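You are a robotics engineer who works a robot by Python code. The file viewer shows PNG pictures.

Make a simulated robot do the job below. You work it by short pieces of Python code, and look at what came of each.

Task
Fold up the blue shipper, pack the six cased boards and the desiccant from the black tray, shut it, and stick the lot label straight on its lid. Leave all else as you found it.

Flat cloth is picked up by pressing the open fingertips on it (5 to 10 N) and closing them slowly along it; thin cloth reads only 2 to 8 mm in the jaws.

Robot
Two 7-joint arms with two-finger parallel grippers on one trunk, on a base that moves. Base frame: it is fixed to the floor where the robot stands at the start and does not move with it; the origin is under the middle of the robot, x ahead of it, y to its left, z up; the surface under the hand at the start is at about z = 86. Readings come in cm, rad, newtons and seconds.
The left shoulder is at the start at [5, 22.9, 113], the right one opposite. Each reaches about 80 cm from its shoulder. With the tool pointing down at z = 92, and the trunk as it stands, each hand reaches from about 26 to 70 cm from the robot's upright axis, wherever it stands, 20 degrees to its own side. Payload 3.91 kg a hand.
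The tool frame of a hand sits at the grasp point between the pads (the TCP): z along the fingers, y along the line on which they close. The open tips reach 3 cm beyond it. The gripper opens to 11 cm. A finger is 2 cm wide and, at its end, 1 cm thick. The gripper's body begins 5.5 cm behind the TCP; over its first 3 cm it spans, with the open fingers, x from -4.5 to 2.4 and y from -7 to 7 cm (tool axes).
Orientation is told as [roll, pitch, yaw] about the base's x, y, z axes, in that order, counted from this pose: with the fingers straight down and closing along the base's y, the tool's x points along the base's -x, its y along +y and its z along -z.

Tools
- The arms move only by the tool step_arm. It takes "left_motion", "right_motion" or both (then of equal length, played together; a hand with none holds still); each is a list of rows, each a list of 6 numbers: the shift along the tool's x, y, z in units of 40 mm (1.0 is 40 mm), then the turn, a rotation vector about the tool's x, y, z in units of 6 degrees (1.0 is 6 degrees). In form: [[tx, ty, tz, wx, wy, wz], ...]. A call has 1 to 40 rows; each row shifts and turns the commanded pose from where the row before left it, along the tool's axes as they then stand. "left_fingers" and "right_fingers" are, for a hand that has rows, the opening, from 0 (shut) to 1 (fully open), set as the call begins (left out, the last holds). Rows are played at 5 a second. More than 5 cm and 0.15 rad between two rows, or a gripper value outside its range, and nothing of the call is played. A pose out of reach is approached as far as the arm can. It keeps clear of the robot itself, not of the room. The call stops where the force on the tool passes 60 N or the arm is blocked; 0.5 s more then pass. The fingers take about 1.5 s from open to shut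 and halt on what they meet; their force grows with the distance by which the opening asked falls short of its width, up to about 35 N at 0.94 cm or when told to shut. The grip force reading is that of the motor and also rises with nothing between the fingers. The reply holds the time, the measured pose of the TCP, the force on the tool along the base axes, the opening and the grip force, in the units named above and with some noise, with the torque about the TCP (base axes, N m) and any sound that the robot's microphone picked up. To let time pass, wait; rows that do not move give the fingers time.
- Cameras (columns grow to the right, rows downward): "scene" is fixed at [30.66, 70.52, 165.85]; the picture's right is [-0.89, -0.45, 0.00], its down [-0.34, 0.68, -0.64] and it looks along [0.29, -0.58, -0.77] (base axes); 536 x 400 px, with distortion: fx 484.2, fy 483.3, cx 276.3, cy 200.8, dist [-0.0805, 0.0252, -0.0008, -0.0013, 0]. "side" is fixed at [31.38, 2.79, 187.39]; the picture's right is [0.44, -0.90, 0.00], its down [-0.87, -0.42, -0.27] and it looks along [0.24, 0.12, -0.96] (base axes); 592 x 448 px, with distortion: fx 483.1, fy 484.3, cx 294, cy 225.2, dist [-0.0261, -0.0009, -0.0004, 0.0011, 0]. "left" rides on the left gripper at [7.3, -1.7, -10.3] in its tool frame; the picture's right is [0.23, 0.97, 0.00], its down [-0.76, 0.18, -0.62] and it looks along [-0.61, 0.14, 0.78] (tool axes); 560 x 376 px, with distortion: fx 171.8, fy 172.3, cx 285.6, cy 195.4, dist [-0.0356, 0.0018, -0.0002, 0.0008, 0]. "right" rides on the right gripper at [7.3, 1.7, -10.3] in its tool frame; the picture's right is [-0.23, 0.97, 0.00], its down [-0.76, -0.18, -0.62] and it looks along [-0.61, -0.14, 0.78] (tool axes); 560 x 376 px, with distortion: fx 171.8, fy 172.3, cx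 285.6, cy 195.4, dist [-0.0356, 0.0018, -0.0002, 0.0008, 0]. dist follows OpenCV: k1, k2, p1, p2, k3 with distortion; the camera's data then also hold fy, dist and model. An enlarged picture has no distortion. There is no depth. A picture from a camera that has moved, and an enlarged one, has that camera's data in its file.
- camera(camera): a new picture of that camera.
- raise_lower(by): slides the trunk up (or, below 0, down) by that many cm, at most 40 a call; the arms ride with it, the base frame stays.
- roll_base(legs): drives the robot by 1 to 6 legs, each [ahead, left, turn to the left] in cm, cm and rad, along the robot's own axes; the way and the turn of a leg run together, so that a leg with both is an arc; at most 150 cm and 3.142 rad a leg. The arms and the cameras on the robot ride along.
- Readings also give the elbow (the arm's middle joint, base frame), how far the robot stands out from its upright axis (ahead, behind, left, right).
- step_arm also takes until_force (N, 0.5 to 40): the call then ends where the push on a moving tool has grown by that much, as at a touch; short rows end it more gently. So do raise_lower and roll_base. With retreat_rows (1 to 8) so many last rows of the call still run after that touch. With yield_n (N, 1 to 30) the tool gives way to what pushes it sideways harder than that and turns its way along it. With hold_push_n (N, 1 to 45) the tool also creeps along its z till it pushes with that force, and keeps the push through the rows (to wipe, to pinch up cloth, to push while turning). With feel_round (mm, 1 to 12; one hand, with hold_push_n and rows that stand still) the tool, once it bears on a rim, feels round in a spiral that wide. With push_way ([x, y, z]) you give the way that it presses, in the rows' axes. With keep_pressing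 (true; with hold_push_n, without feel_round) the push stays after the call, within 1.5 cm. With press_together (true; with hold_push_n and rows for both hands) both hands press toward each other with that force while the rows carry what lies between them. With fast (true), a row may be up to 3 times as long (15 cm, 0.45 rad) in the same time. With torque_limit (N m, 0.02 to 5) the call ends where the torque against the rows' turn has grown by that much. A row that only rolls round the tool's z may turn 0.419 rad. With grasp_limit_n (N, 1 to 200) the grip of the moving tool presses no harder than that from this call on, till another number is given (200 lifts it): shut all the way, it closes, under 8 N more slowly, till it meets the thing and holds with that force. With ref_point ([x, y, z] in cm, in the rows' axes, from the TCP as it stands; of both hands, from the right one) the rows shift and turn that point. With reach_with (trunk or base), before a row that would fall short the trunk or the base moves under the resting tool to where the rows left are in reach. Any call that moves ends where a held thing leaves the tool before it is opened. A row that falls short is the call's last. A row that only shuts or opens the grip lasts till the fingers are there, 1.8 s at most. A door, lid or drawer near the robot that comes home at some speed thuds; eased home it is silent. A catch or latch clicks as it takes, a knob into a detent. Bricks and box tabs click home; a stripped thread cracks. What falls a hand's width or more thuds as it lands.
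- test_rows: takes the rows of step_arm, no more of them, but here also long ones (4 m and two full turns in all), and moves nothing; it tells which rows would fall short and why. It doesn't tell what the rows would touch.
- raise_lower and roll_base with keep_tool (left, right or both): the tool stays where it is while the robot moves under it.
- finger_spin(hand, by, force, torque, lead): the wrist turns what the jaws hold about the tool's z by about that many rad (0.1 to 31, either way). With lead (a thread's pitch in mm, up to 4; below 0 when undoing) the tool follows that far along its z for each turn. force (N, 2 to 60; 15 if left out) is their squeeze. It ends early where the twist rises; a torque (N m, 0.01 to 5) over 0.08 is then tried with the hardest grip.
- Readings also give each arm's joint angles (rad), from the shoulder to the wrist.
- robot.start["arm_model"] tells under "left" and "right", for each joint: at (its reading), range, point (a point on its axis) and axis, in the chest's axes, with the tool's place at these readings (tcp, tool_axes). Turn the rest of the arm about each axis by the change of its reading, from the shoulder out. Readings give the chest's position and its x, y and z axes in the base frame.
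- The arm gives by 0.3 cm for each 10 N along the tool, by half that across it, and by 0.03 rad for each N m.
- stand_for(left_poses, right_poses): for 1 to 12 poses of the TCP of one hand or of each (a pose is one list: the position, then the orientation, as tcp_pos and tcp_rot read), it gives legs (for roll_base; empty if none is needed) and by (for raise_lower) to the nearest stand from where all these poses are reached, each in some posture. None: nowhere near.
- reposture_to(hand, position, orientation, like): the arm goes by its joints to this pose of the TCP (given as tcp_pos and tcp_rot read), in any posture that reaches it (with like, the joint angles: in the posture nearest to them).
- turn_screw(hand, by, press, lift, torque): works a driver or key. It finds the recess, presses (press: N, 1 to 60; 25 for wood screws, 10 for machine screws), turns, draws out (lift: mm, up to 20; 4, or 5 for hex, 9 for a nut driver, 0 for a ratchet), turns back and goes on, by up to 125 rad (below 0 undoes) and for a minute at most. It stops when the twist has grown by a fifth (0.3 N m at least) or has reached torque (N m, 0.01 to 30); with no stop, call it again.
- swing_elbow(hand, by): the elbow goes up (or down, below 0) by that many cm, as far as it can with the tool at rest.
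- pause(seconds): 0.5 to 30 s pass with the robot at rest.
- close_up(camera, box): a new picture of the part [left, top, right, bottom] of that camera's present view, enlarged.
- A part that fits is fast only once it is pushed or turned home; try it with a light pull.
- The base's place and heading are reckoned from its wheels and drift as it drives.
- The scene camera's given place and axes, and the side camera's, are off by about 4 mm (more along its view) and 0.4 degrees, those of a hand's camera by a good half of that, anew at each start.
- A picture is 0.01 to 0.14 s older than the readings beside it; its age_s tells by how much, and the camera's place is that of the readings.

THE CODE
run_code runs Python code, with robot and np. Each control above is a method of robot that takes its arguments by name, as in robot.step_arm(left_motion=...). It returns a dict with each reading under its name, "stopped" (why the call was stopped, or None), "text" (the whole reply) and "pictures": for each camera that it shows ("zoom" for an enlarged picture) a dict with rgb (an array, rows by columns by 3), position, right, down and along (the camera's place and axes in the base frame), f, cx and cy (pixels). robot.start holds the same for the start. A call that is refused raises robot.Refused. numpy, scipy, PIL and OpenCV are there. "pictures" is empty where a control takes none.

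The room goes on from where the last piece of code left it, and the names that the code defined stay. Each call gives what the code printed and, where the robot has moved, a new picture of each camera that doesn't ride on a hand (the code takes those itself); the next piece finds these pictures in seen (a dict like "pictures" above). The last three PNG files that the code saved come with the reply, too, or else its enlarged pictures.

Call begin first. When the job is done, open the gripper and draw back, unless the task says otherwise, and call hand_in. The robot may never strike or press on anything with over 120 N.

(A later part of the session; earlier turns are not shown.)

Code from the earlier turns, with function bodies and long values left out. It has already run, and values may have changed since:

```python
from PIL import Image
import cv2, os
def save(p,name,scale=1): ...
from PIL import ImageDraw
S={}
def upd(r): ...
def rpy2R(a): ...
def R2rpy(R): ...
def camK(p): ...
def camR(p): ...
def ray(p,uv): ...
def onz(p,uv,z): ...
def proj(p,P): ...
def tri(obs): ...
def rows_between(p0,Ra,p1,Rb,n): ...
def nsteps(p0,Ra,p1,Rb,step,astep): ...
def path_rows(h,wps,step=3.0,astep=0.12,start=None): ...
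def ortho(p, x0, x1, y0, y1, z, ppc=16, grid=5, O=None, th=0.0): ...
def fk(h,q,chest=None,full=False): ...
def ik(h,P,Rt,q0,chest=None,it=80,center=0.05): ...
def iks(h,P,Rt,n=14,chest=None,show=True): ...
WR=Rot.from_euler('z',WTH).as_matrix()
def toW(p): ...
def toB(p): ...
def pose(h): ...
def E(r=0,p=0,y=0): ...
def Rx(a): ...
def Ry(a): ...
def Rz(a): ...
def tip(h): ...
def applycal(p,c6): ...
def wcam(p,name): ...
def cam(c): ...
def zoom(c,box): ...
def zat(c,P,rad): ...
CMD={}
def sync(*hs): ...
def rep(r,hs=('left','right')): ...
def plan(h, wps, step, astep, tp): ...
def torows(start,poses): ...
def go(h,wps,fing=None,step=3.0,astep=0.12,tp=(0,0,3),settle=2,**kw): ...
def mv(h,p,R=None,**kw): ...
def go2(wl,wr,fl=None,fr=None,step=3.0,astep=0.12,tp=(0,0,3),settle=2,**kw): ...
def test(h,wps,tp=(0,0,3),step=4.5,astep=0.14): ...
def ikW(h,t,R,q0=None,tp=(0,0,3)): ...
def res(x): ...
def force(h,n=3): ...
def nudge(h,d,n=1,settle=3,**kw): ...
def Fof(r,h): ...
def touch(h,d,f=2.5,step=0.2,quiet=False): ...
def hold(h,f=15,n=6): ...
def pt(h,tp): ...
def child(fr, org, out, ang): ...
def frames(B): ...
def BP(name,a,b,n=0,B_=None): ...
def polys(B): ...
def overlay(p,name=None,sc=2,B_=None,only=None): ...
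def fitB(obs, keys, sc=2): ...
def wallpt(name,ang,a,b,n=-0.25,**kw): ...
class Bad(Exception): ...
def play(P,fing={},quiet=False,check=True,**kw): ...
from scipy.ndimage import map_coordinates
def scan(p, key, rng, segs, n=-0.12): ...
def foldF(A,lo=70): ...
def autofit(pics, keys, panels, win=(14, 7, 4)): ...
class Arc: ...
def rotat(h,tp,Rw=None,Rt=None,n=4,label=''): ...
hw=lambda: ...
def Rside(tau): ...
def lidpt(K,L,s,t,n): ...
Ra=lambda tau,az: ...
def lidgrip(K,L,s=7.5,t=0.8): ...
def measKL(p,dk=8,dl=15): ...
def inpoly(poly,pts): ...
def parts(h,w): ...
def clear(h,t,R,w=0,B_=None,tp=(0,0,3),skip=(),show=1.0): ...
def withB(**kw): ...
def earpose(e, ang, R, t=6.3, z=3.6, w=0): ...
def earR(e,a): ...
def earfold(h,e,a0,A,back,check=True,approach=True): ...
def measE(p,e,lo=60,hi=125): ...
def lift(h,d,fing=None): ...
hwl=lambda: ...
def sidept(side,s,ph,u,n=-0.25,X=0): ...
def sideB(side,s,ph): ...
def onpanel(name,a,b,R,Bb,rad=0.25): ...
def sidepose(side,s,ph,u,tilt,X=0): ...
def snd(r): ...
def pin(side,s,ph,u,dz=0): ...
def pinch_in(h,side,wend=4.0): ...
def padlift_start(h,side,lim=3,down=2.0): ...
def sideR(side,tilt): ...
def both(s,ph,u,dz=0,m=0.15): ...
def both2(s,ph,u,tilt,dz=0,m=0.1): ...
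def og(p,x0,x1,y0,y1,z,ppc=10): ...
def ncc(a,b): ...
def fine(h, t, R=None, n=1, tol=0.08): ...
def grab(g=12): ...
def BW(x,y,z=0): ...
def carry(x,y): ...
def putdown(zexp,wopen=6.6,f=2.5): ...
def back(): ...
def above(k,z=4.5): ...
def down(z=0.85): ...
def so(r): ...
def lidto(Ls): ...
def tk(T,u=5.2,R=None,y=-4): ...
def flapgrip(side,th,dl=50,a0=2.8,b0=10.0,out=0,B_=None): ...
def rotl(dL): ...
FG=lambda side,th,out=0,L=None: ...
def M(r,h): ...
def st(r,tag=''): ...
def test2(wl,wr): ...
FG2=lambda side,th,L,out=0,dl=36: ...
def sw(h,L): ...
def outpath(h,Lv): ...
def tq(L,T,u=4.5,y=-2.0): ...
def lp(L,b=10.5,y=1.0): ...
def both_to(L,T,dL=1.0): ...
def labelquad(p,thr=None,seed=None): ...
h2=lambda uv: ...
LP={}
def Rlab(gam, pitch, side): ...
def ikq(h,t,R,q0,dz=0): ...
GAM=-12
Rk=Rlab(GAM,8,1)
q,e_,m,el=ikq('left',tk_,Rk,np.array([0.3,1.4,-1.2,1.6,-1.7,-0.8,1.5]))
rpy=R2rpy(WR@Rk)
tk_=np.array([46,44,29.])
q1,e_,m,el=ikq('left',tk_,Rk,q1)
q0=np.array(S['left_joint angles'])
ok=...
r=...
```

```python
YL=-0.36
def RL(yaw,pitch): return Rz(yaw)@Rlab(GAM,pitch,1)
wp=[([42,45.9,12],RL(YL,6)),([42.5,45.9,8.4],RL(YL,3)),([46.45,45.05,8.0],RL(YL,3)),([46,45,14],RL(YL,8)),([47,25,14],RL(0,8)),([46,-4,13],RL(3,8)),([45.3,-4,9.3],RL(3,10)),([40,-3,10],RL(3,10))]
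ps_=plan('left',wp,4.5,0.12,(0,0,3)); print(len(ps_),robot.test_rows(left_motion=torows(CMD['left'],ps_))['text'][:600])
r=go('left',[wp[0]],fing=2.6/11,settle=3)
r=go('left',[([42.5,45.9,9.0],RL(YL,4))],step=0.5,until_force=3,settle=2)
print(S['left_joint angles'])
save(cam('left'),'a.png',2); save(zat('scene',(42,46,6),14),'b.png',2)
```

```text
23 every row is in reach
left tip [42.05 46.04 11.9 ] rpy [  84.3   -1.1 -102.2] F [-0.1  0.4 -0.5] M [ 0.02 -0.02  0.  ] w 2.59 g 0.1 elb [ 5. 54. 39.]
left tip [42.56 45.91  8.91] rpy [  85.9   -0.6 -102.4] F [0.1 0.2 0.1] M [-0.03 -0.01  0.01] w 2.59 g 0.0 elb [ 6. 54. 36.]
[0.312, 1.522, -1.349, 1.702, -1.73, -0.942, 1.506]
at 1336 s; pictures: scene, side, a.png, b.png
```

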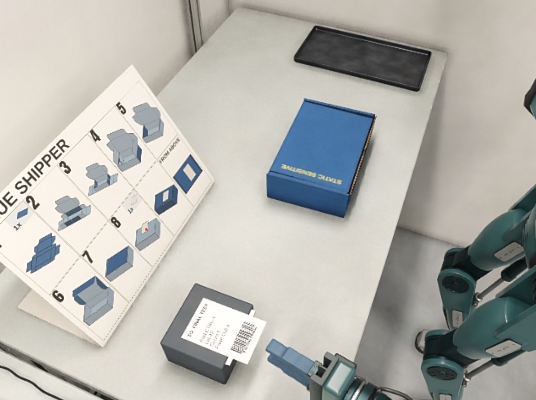

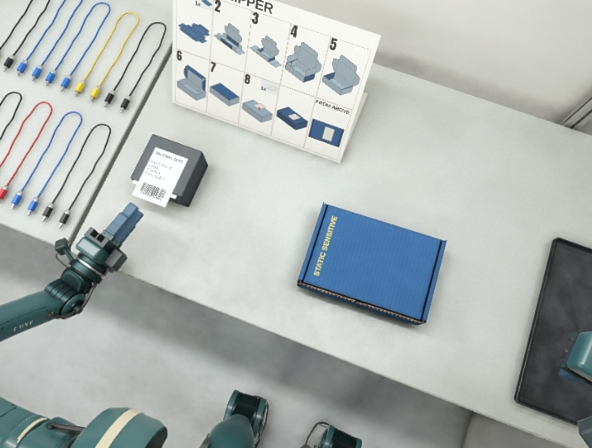

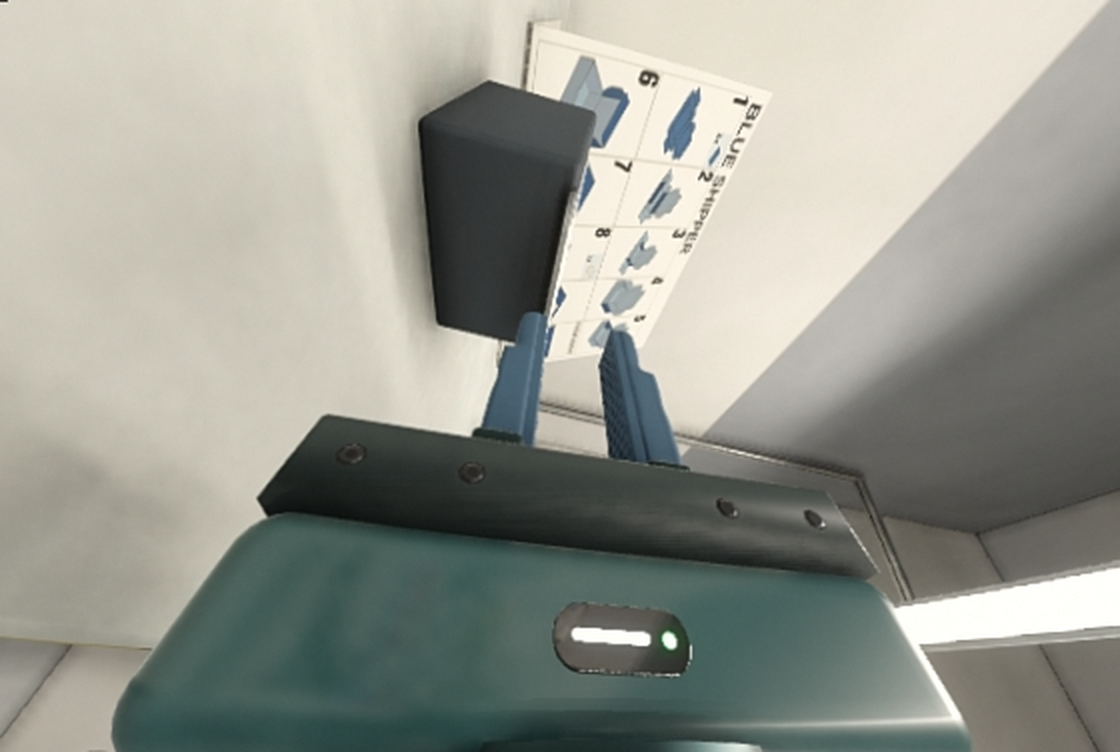

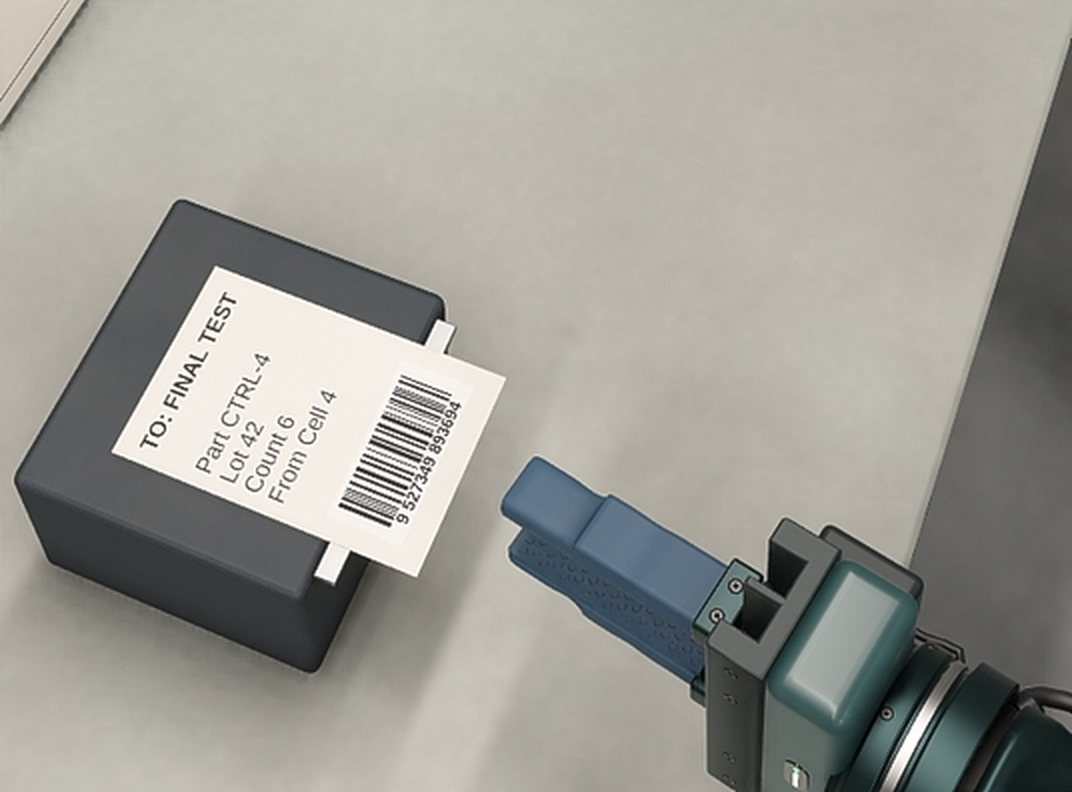

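```python
Rpk=RL(YL,2.2)
r=go('left',[([43,45.8,7.85],Rpk)],step=0.2,until_force=3,settle=2); fine('left',[43,45.8,7.85])
p=cam('left')
def drawpts(p,P,name,sc=3,box=None):
    im=Image.fromarray(p['rgb'].astype(np.uint8)).resize((p['rgb'].shape[1]*sc,p['rgb'].shape[0]*sc),Image.BICUBIC); D=ImageDraw.Draw(im)
    for u in proj(p,np.array(P)): x,y=(u+.5)*sc-.5; D.ellipse([x-3,y-3,x+3,y+3],outline=(255,0,0))
    (im.crop(box) if box else im).save(name)
drawpts(p,list(LP.values()),'a.png',4,(700,100,1500,800))
r=go('left',[([46.65,45.05,7.85],Rpk)],step=0.3,until_force=2,settle=2); 
drawpts(cam('left'),list(LP.values()),'b.png',4,(700,100,1500,900)); save(zat('scene',(48,45,7),9),'c.png',2)
```

```text
left tip [43.07 45.86  7.84] rpy [  88.1   -0.2 -102.4] F [-0.1  0.2  0.1] M [-0.04  0.01  0.  ] w 2.59 g 0.0 elb [ 6. 54. 34.]
left tip [46.73 45.23  7.95] rpy [  88.1   -0.3 -102.4] F [-0.3 -0.1  0.1] M [0.   0.   0.02] w 2.59 g 0.0 elb [ 8. 54. 33.]
at 1342 s; pictures: scene, side, a.png, b.png, c.png
```

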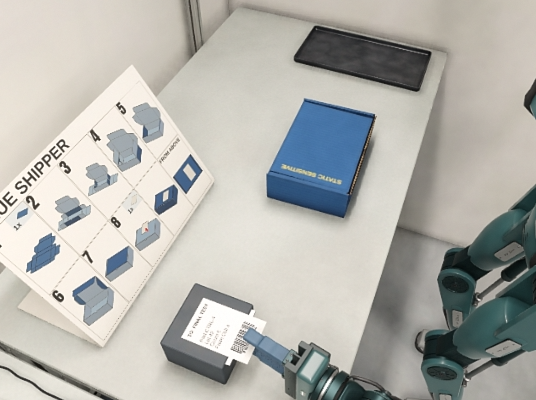

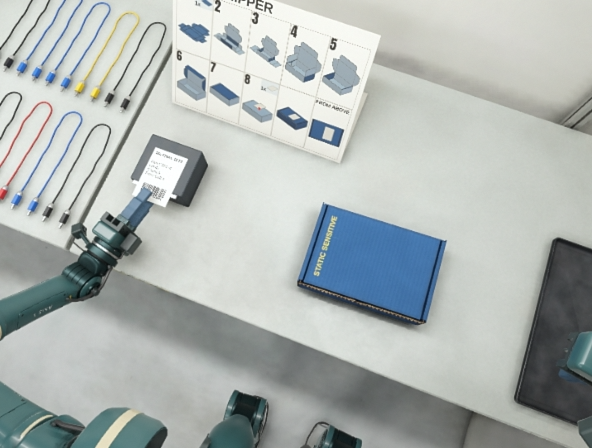

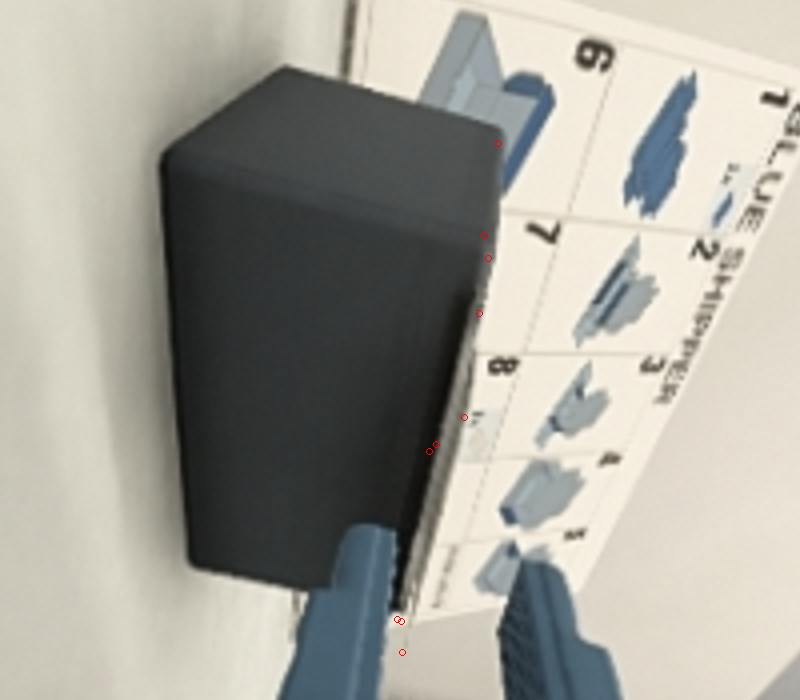

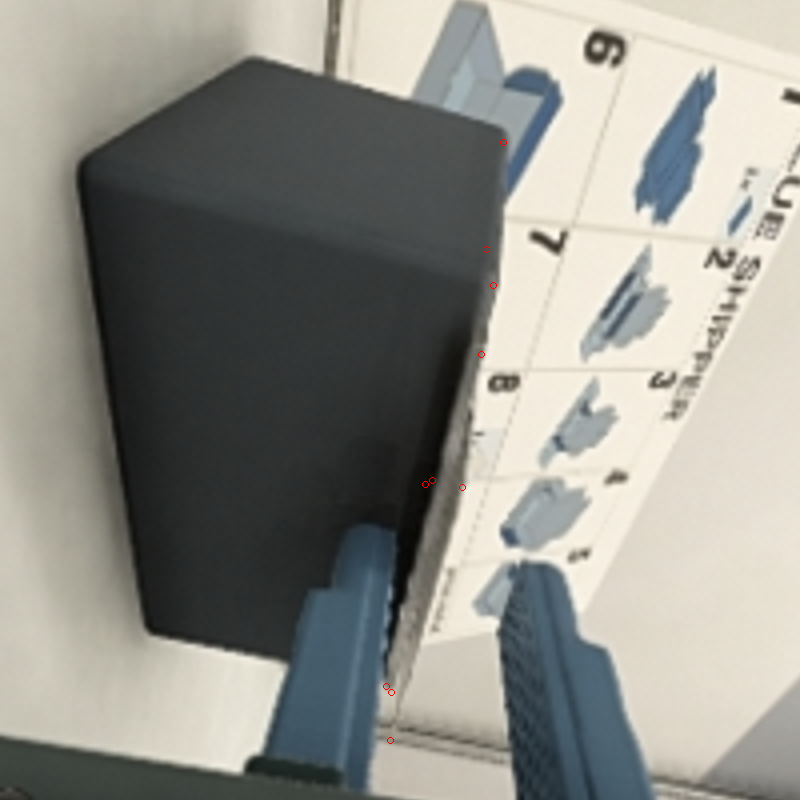

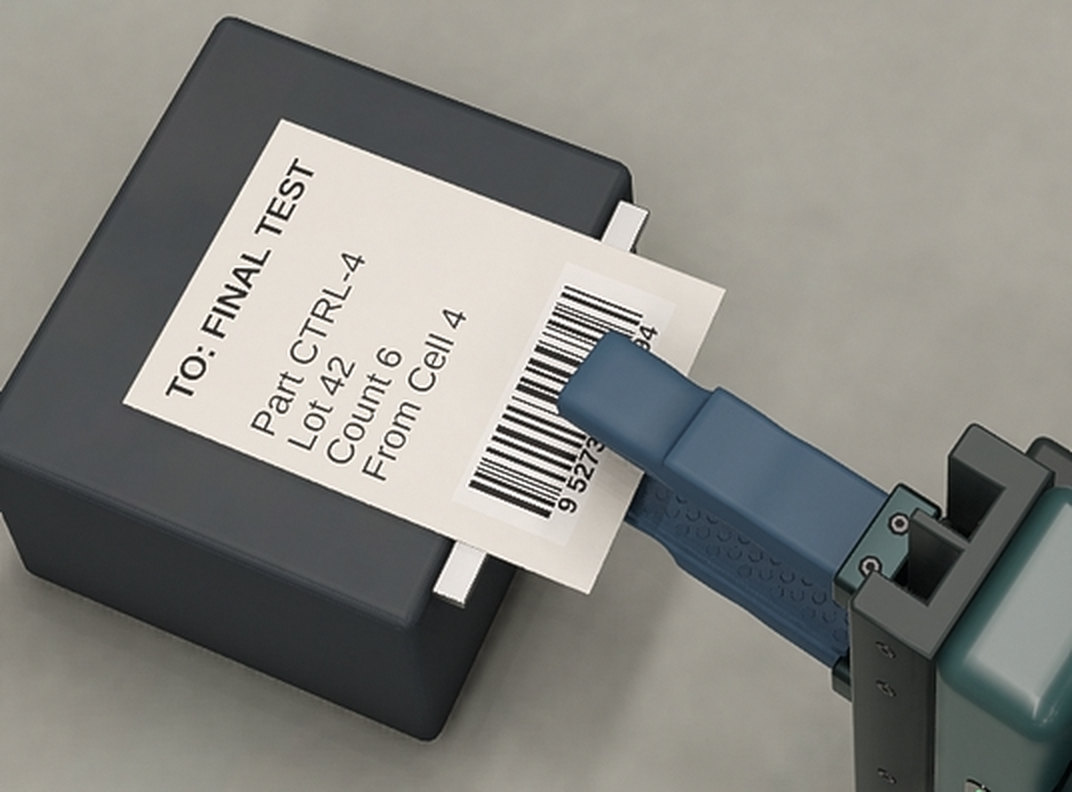

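```python
r=nudge('left',[0,-0.12,-0.15],1)
for wv in (1.4,0.9,0.5,0):
    r=go('left',[(None,None,1)],fing=wv/11,settle=5,quiet=True,grasp_limit_n=20); print(wv,tip('left').round(2),S['left_grip_width'],r['left_grip_force'],Fof(r,'left').round(1),M(r,'left'),snd(r))
    if np.linalg.norm(Fof(r,'left'))>8: break
drawpts(cam('left'),list(LP.values()),'b.png',4,(700,100,1500,900)); save(zat('scene',(50,45,7),9),'c.png',2)
```

```text
1.4 [46.72 45.04  7.68] 1.43 0.0 [ 0.  -0.   0.1] [ 0.01 -0.01 -0.01] []
0.9 [46.72 45.04  7.68] 0.92 0.0 [-0.   0.1  0.3] [0.   0.03 0.  ] []
0.5 [46.72 45.03  7.68] 0.56 0.0 [ 0.2  0.1 -0.2] [-0.   -0.01  0.02] []
0 [46.73 45.03  7.67] 0.01 17.5 [ 0.2 -0.1 -0. ] [ 0.02  0.01 -0.07] []
at 1350 s; pictures: scene, side, b.png, c.png
```

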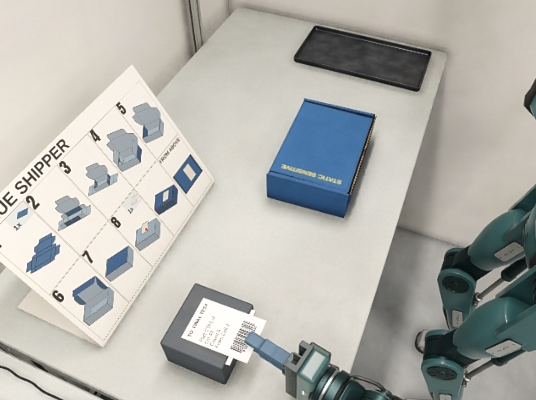

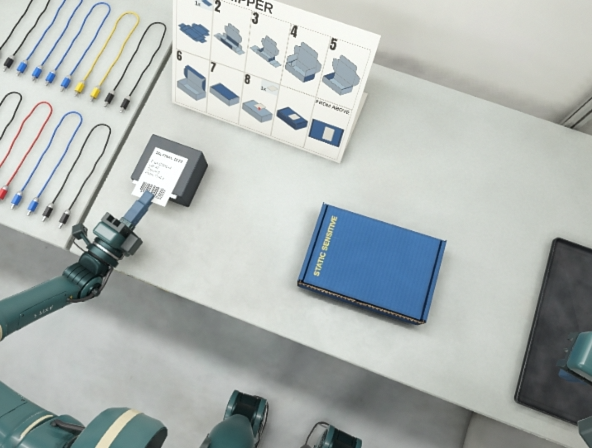

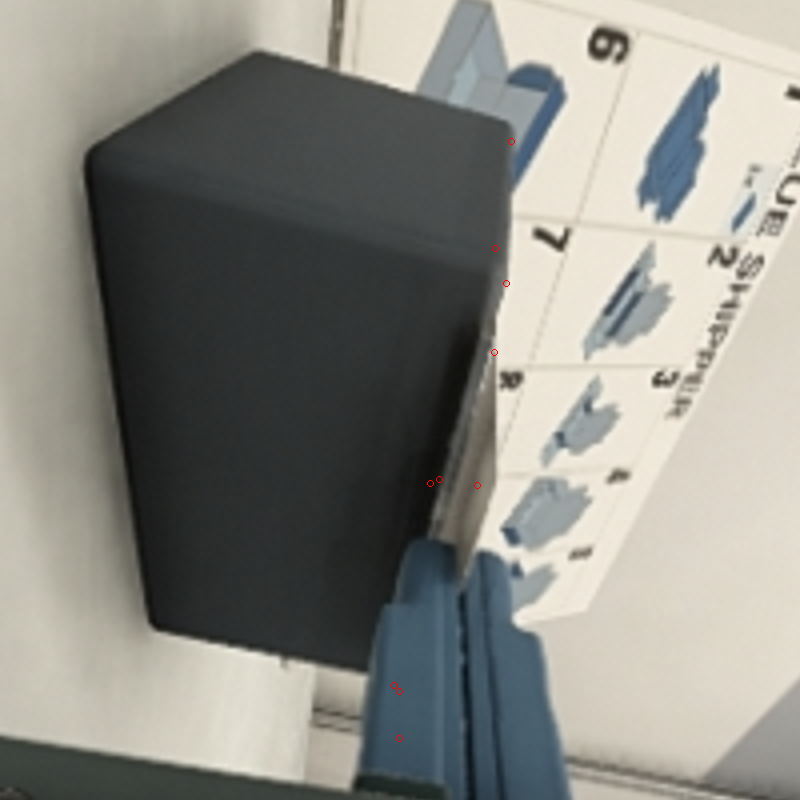

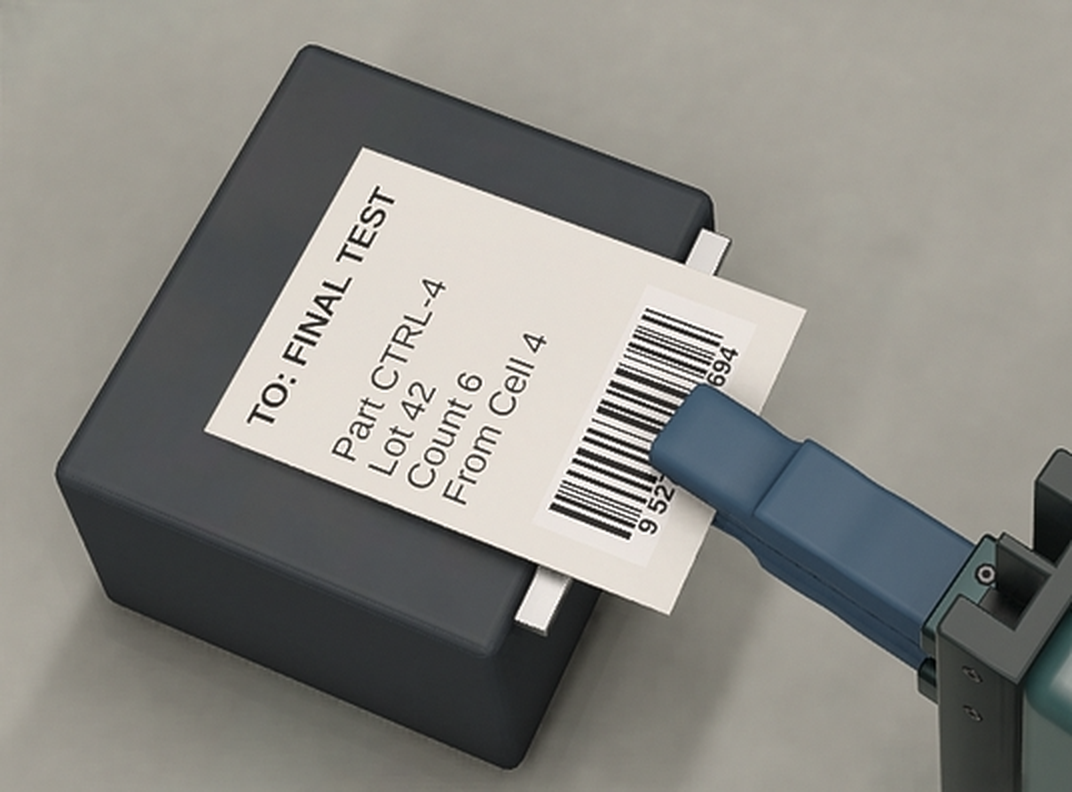

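```python
for d in ([0,0,0.5],[-0.1,0,0.7],[-0.2,0,1.3],[-0.2,0,2]):
    r=nudge('left',d,4,until_force=4); print(tip('left').round(2),S['left_grip_width'],Fof(r,'left').round(1),M(r,'left'),snd(r),r['stopped'])
    if r['stopped']: break
ps=zat('side',(51,45,11),10); pc=zat('scene',(51,45,11),10)
save(ps,'a.png',2); save(pc,'b.png',2); save(cam('left'),'c.png',2)
```

```text
[46.81 45.01  8.22] 0.01 [ 0.1 -0.2  0.1] [ 0.01 -0.01 -0.05] [] None
[46.66 45.04  8.96] 0.01 [-0.1  0.3 -0.1] [-0.01  0.    0.02] [] None
[46.4  44.87 10.15] 0.01 [-0.2 -0.5  0.1] [ 0.02 -0.01 -0.02] [] None
[46.04 45.   12.17] 0.01 [-0.3 -0.2 -0.4] [-0.02  0.    0.  ] [] None
at 1356 s; pictures: scene, side, a.png, b.png, c.png
```

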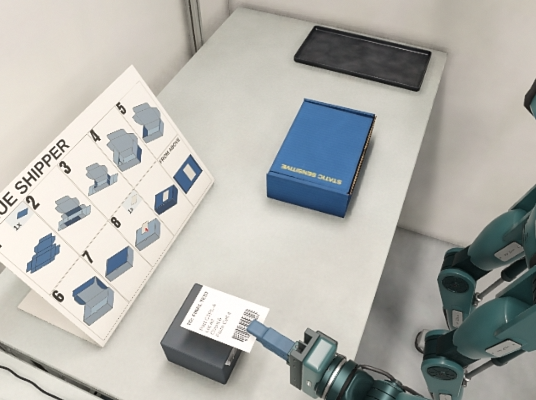

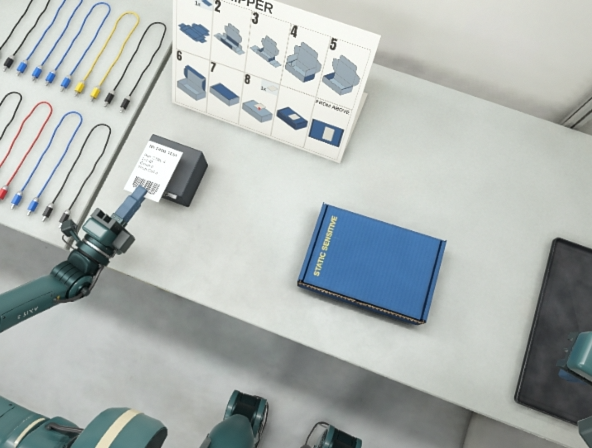

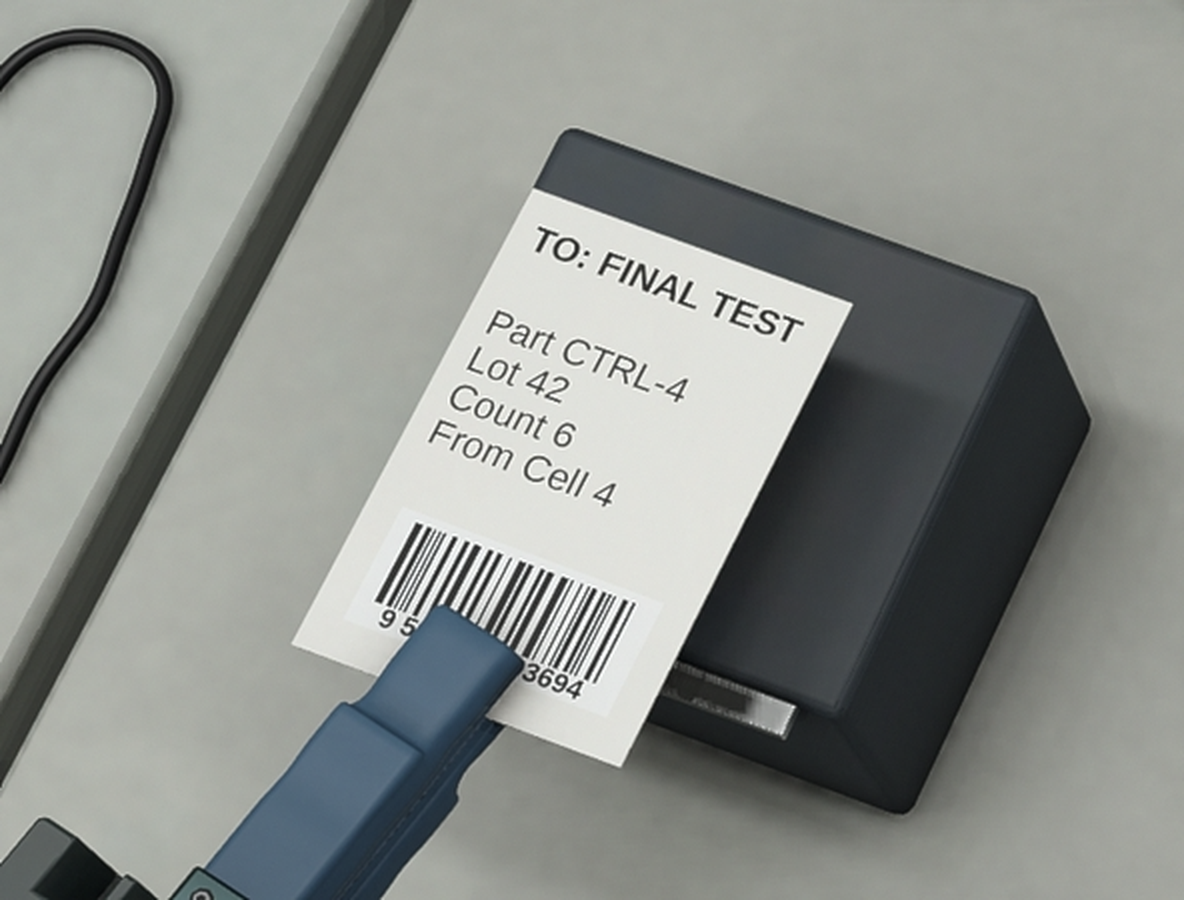

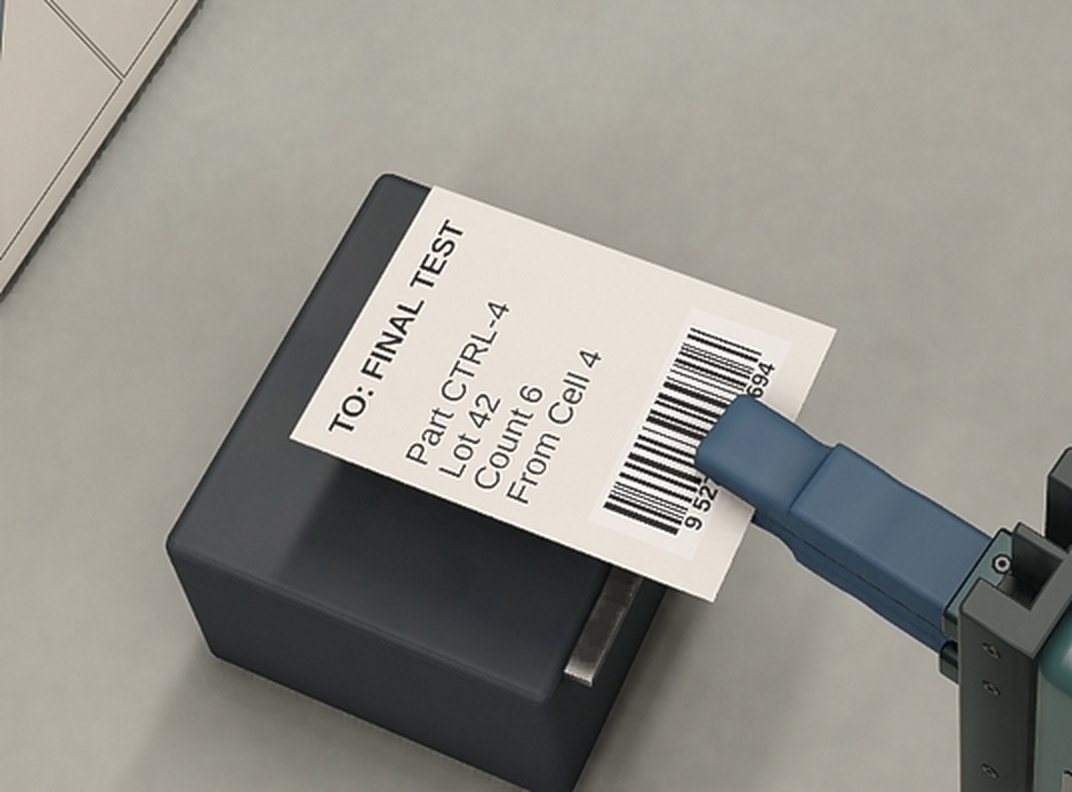

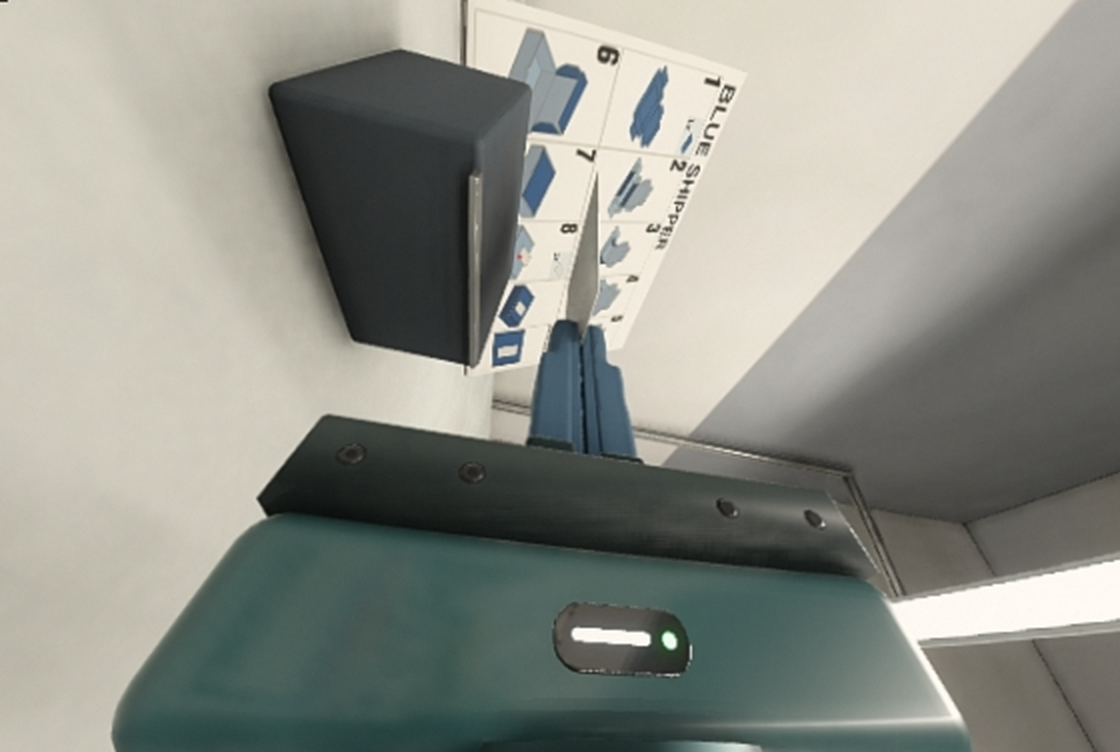

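```python
pts={'FL':((534,188),(289,437)),'FR':((853,303),(432,186)),'NL':((291,645),(713,602)),'NR':((621,768),(837,329))}
Pt,Rt_=pose('left'); LH={}
for k,(a,b) in pts.items():
    X,e_=tri([(ps,h2(a)),(pc,h2(b))]); LH[k]=Rt_.T@(X-Pt); print(k,X.round(2),np.round(e_,2),LH[k].round(2))
bs=zat('side',(49.4,-1.8,7.6),15); bc=zat('scene',(49.4,-1.8,7.6),15)
save(bs,'a.png',2); save(bc,'b.png',2)
```

```text
FL [56.   48.66 11.82] [0.02 0.02] [ 5.72 -0.02 11.95]
FR [55.97 41.11 11.78] [0.02 0.02] [-1.67 -0.04 13.55]
NL [44.6  48.75 12.22] [0.02 0.02] [ 3.35 -0.    0.79]
NR [44.57 41.15 12.2 ] [0.02 0.02] [-4.08 -0.01  2.39]
at 1356 s; pictures: a.png, b.png
```

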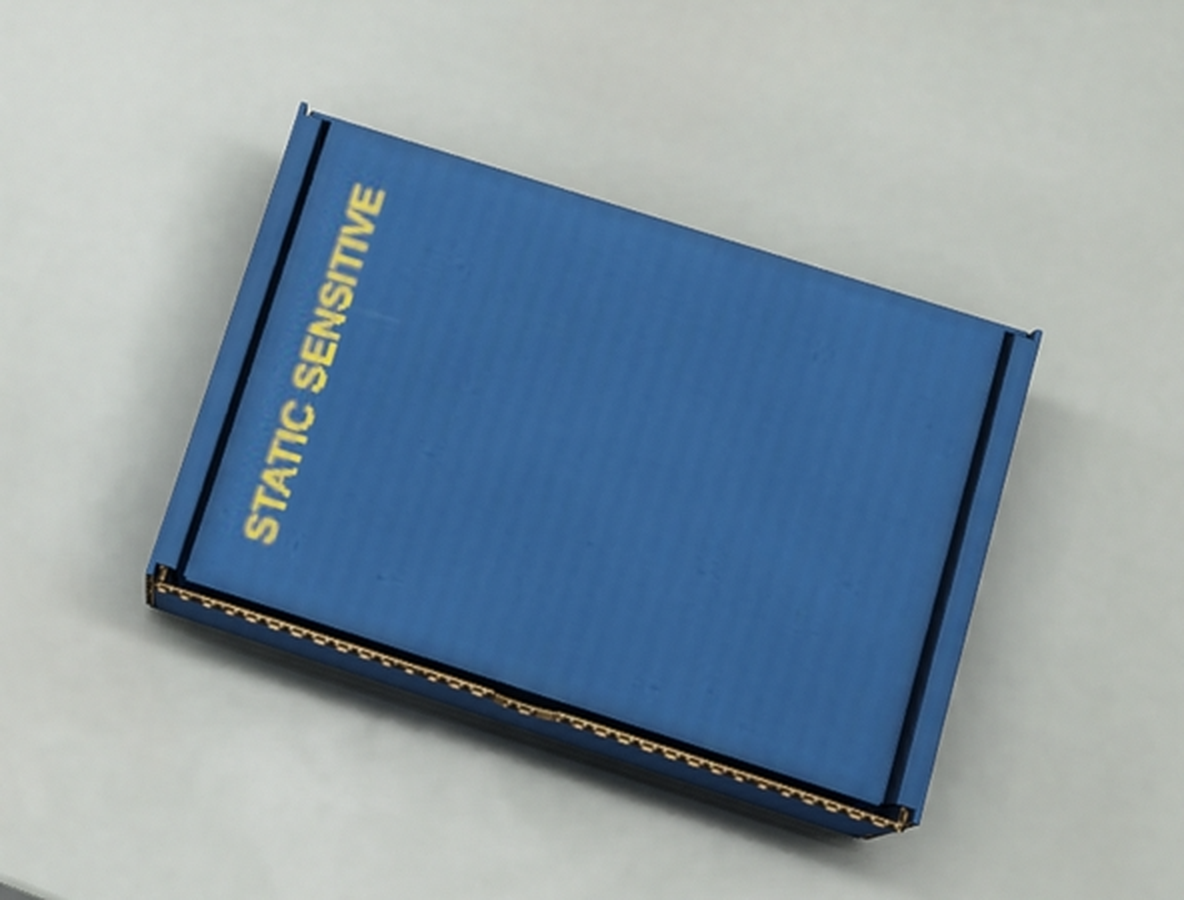

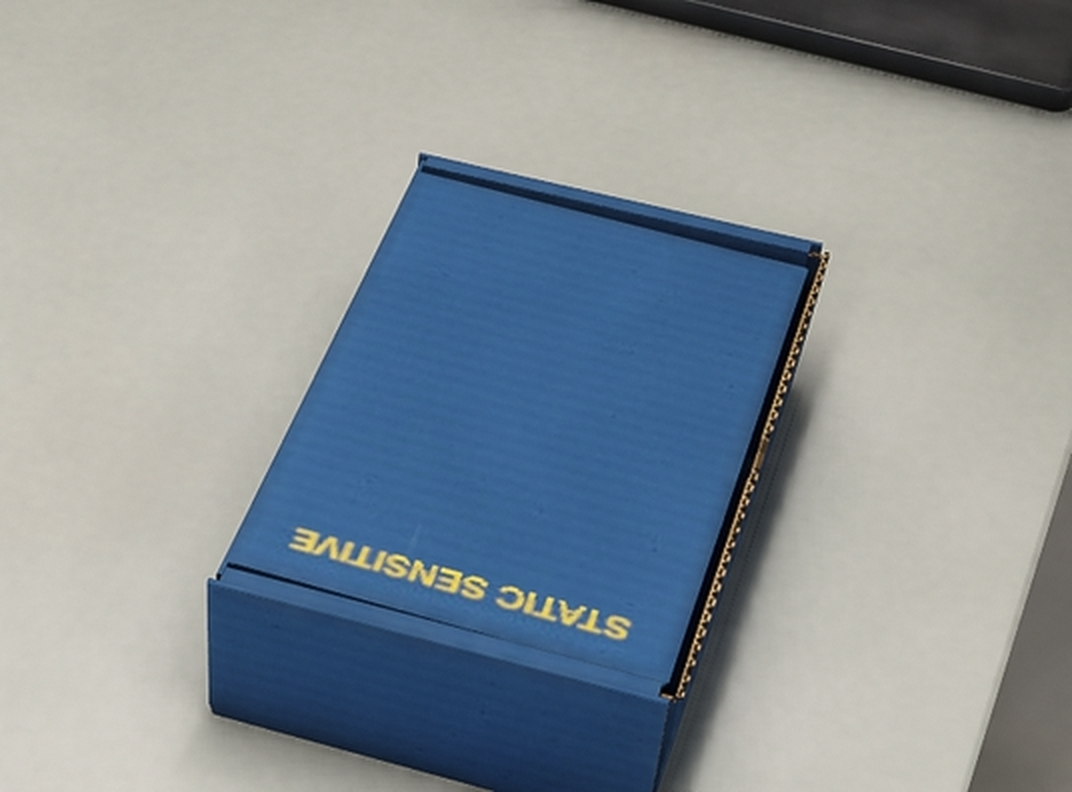

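```python
pts={'BL':((331,121),(229,562)),'BR':((1006,331),(423,171)),'FR':((882,803),(806,269)),'FL':((184,578),(673,683)),'E':((357,183),(298,528)),'S':((260,546),(631,628))}
LD={}
for k,(a,b) in pts.items():
    X,e_=tri([(bs,h2(a)),(bc,h2(b))]); LD[k]=X; print(k,X.round(2),np.round(e_,2))
def edgefit(p,A_,B_,win=5,zfun=None):
    # sub-pixel fit of a straight edge between two 3-D points; returns points on the same heights
    g=cv2.GaussianBlur(p['rgb'].astype(float).sum(2),(0,0),0.7); s=np.linspace(0.08,0.92,40); P=A_+(B_-A_)*s[:,None]; u=proj(p,P)
    t=u[-1]-u[0]; t/=np.linalg.norm(t); n=np.array([-t[1],t[0]]); ss=np.arange(-win,win+.01,0.1); out=[]
    for ui,Pi in zip(u,P):
        uu=ui+ss[:,None]*n; v=map_coordinates(g,[uu[:,1],uu[:,0]],order=3); d=np.abs(v[6:]-v[:-6]); out.append(onz(p,ui+ss[3:-3][d.argmax()]*n,Pi[2]))
    out=np.array(out); ok=np.ones(len(out),bool)
    for it in range(3):
        c=out[ok].mean(0); dv=np.linalg.svd((out[ok]-c)[:,:2])[2][0]; res=(out-c)[:,:2]@np.array([-dv[1],dv[0]]); ok=np.abs(res)<max(0.02,2*np.median(np.abs(res)))
    if dv@(B_-A_)[:2]<0: dv=-dv
    return c,np.degrees(np.arctan2(dv[1],dv[0])),res[ok].std()
for nm,(a,b),o in (('back',('BR','BL'),90),('front',('FR','FL'),90),('left',('FL','BL'),0),('right',('FR','BR'),0)):
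    c,an,sd=edgefit(bs,LD[a],LD[b],2.0); print(nm,c.round(2),round(an-o,2),round(sd,3))
```

```text
BL [57.19 10.15  7.42] [0.02 0.02]
BR [ 58.13 -13.44   7.47] [0.04 0.04]
FR [ 41.88 -14.13   6.85] [0.01 0.01]
FL [40.71  9.41  7.11] [0.07 0.07]
E [55.12  8.55  8.45] [0. 0.]
S [42.71  7.44  7.04] [0.05 0.05]
back [57.74 -0.71  7.44] 2.15 0.01
front [41.28 -2.36  6.98] 2.52 0.004
left [48.95  9.8   7.27] 2.44 0.006
right [ 50.01 -13.75   7.16] 2.54 0.007
at 1356 s; pictures: none, as the robot has not moved
```

```python
def labframe(C):
    c=sum(C[k] for k in('FL','FR','NL','NR'))/4; a=(C['FL']+C['FR']-C['NL']-C['NR']); b=(C['FL']+C['NL']-C['FR']-C['NR'])
    U,_,Vt=np.linalg.svd(np.column_stack([a/np.linalg.norm(a),b/np.linalg.norm(b),np.cross(a,b)/np.linalg.norm(np.cross(a,b))])); return c,U@Vt
cH,RH=labframe(LH); print(cH,RH.round(3))
LYAW=2.45; LC=np.array([49.5,-1.97,0]); 
def lidP(x,y,dz=0): return LC+Rz(LYAW)@np.array([x,y,0])+[0,0,7.22+0.029*x+dz]
def labpose(pitch,dz,dx=0,dy=0,dyaw=0):
    Rl_=Rz(LYAW+dyaw)@Ry(pitch); far=lidP(5.7+dx,-2.0+dy,dz); c=far-Rl_[:,0]*5.7
    R=Rl_@RH.T; p=c-R@cH; return p+3*R[:,2],R
t,R=labpose(8,1.5); print(t,labpose(8,0)[0])
r=go('left',[([46,45,14],RL(YL,5)),([47.5,25,14],RL(0,8)),(t+[0.5,4,3],R),(t,R)],step=1.5,settle=4)
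fine('left',t); print(S['left_joint angles'])
ps=zat('side',(49.4,-1.8,7.6),15); pc=zat('scene',(49.4,-1.8,7.6),15)
save(ps,'a.png',2); save(pc,'b.png',2); save(cam('left'),'c.png',2)
```

```text
[ 0.82921451 -0.01871006  7.16734711] [[ 0.21   0.978 -0.002]
 [-0.002  0.002  1.   ]
 [ 0.978 -0.21   0.002]]
[45.4361329  -4.08089462 10.2796507 ] [45.4361329  -4.08089462  8.7796507 ]
left tip [45.42 -3.9  10.15] rpy [ 82.6  -1.3 -99.5] F [ 0.  -0.1 -0.2] M [0.01 0.01 0.02] w 0.01 g 17.6 elb [19. 29. 12.]
[0.499, 0.26, -1.431, 1.843, -0.881, -1.299, -0.096]
at 1365 s; pictures: scene, side, a.png, b.png, c.png
```

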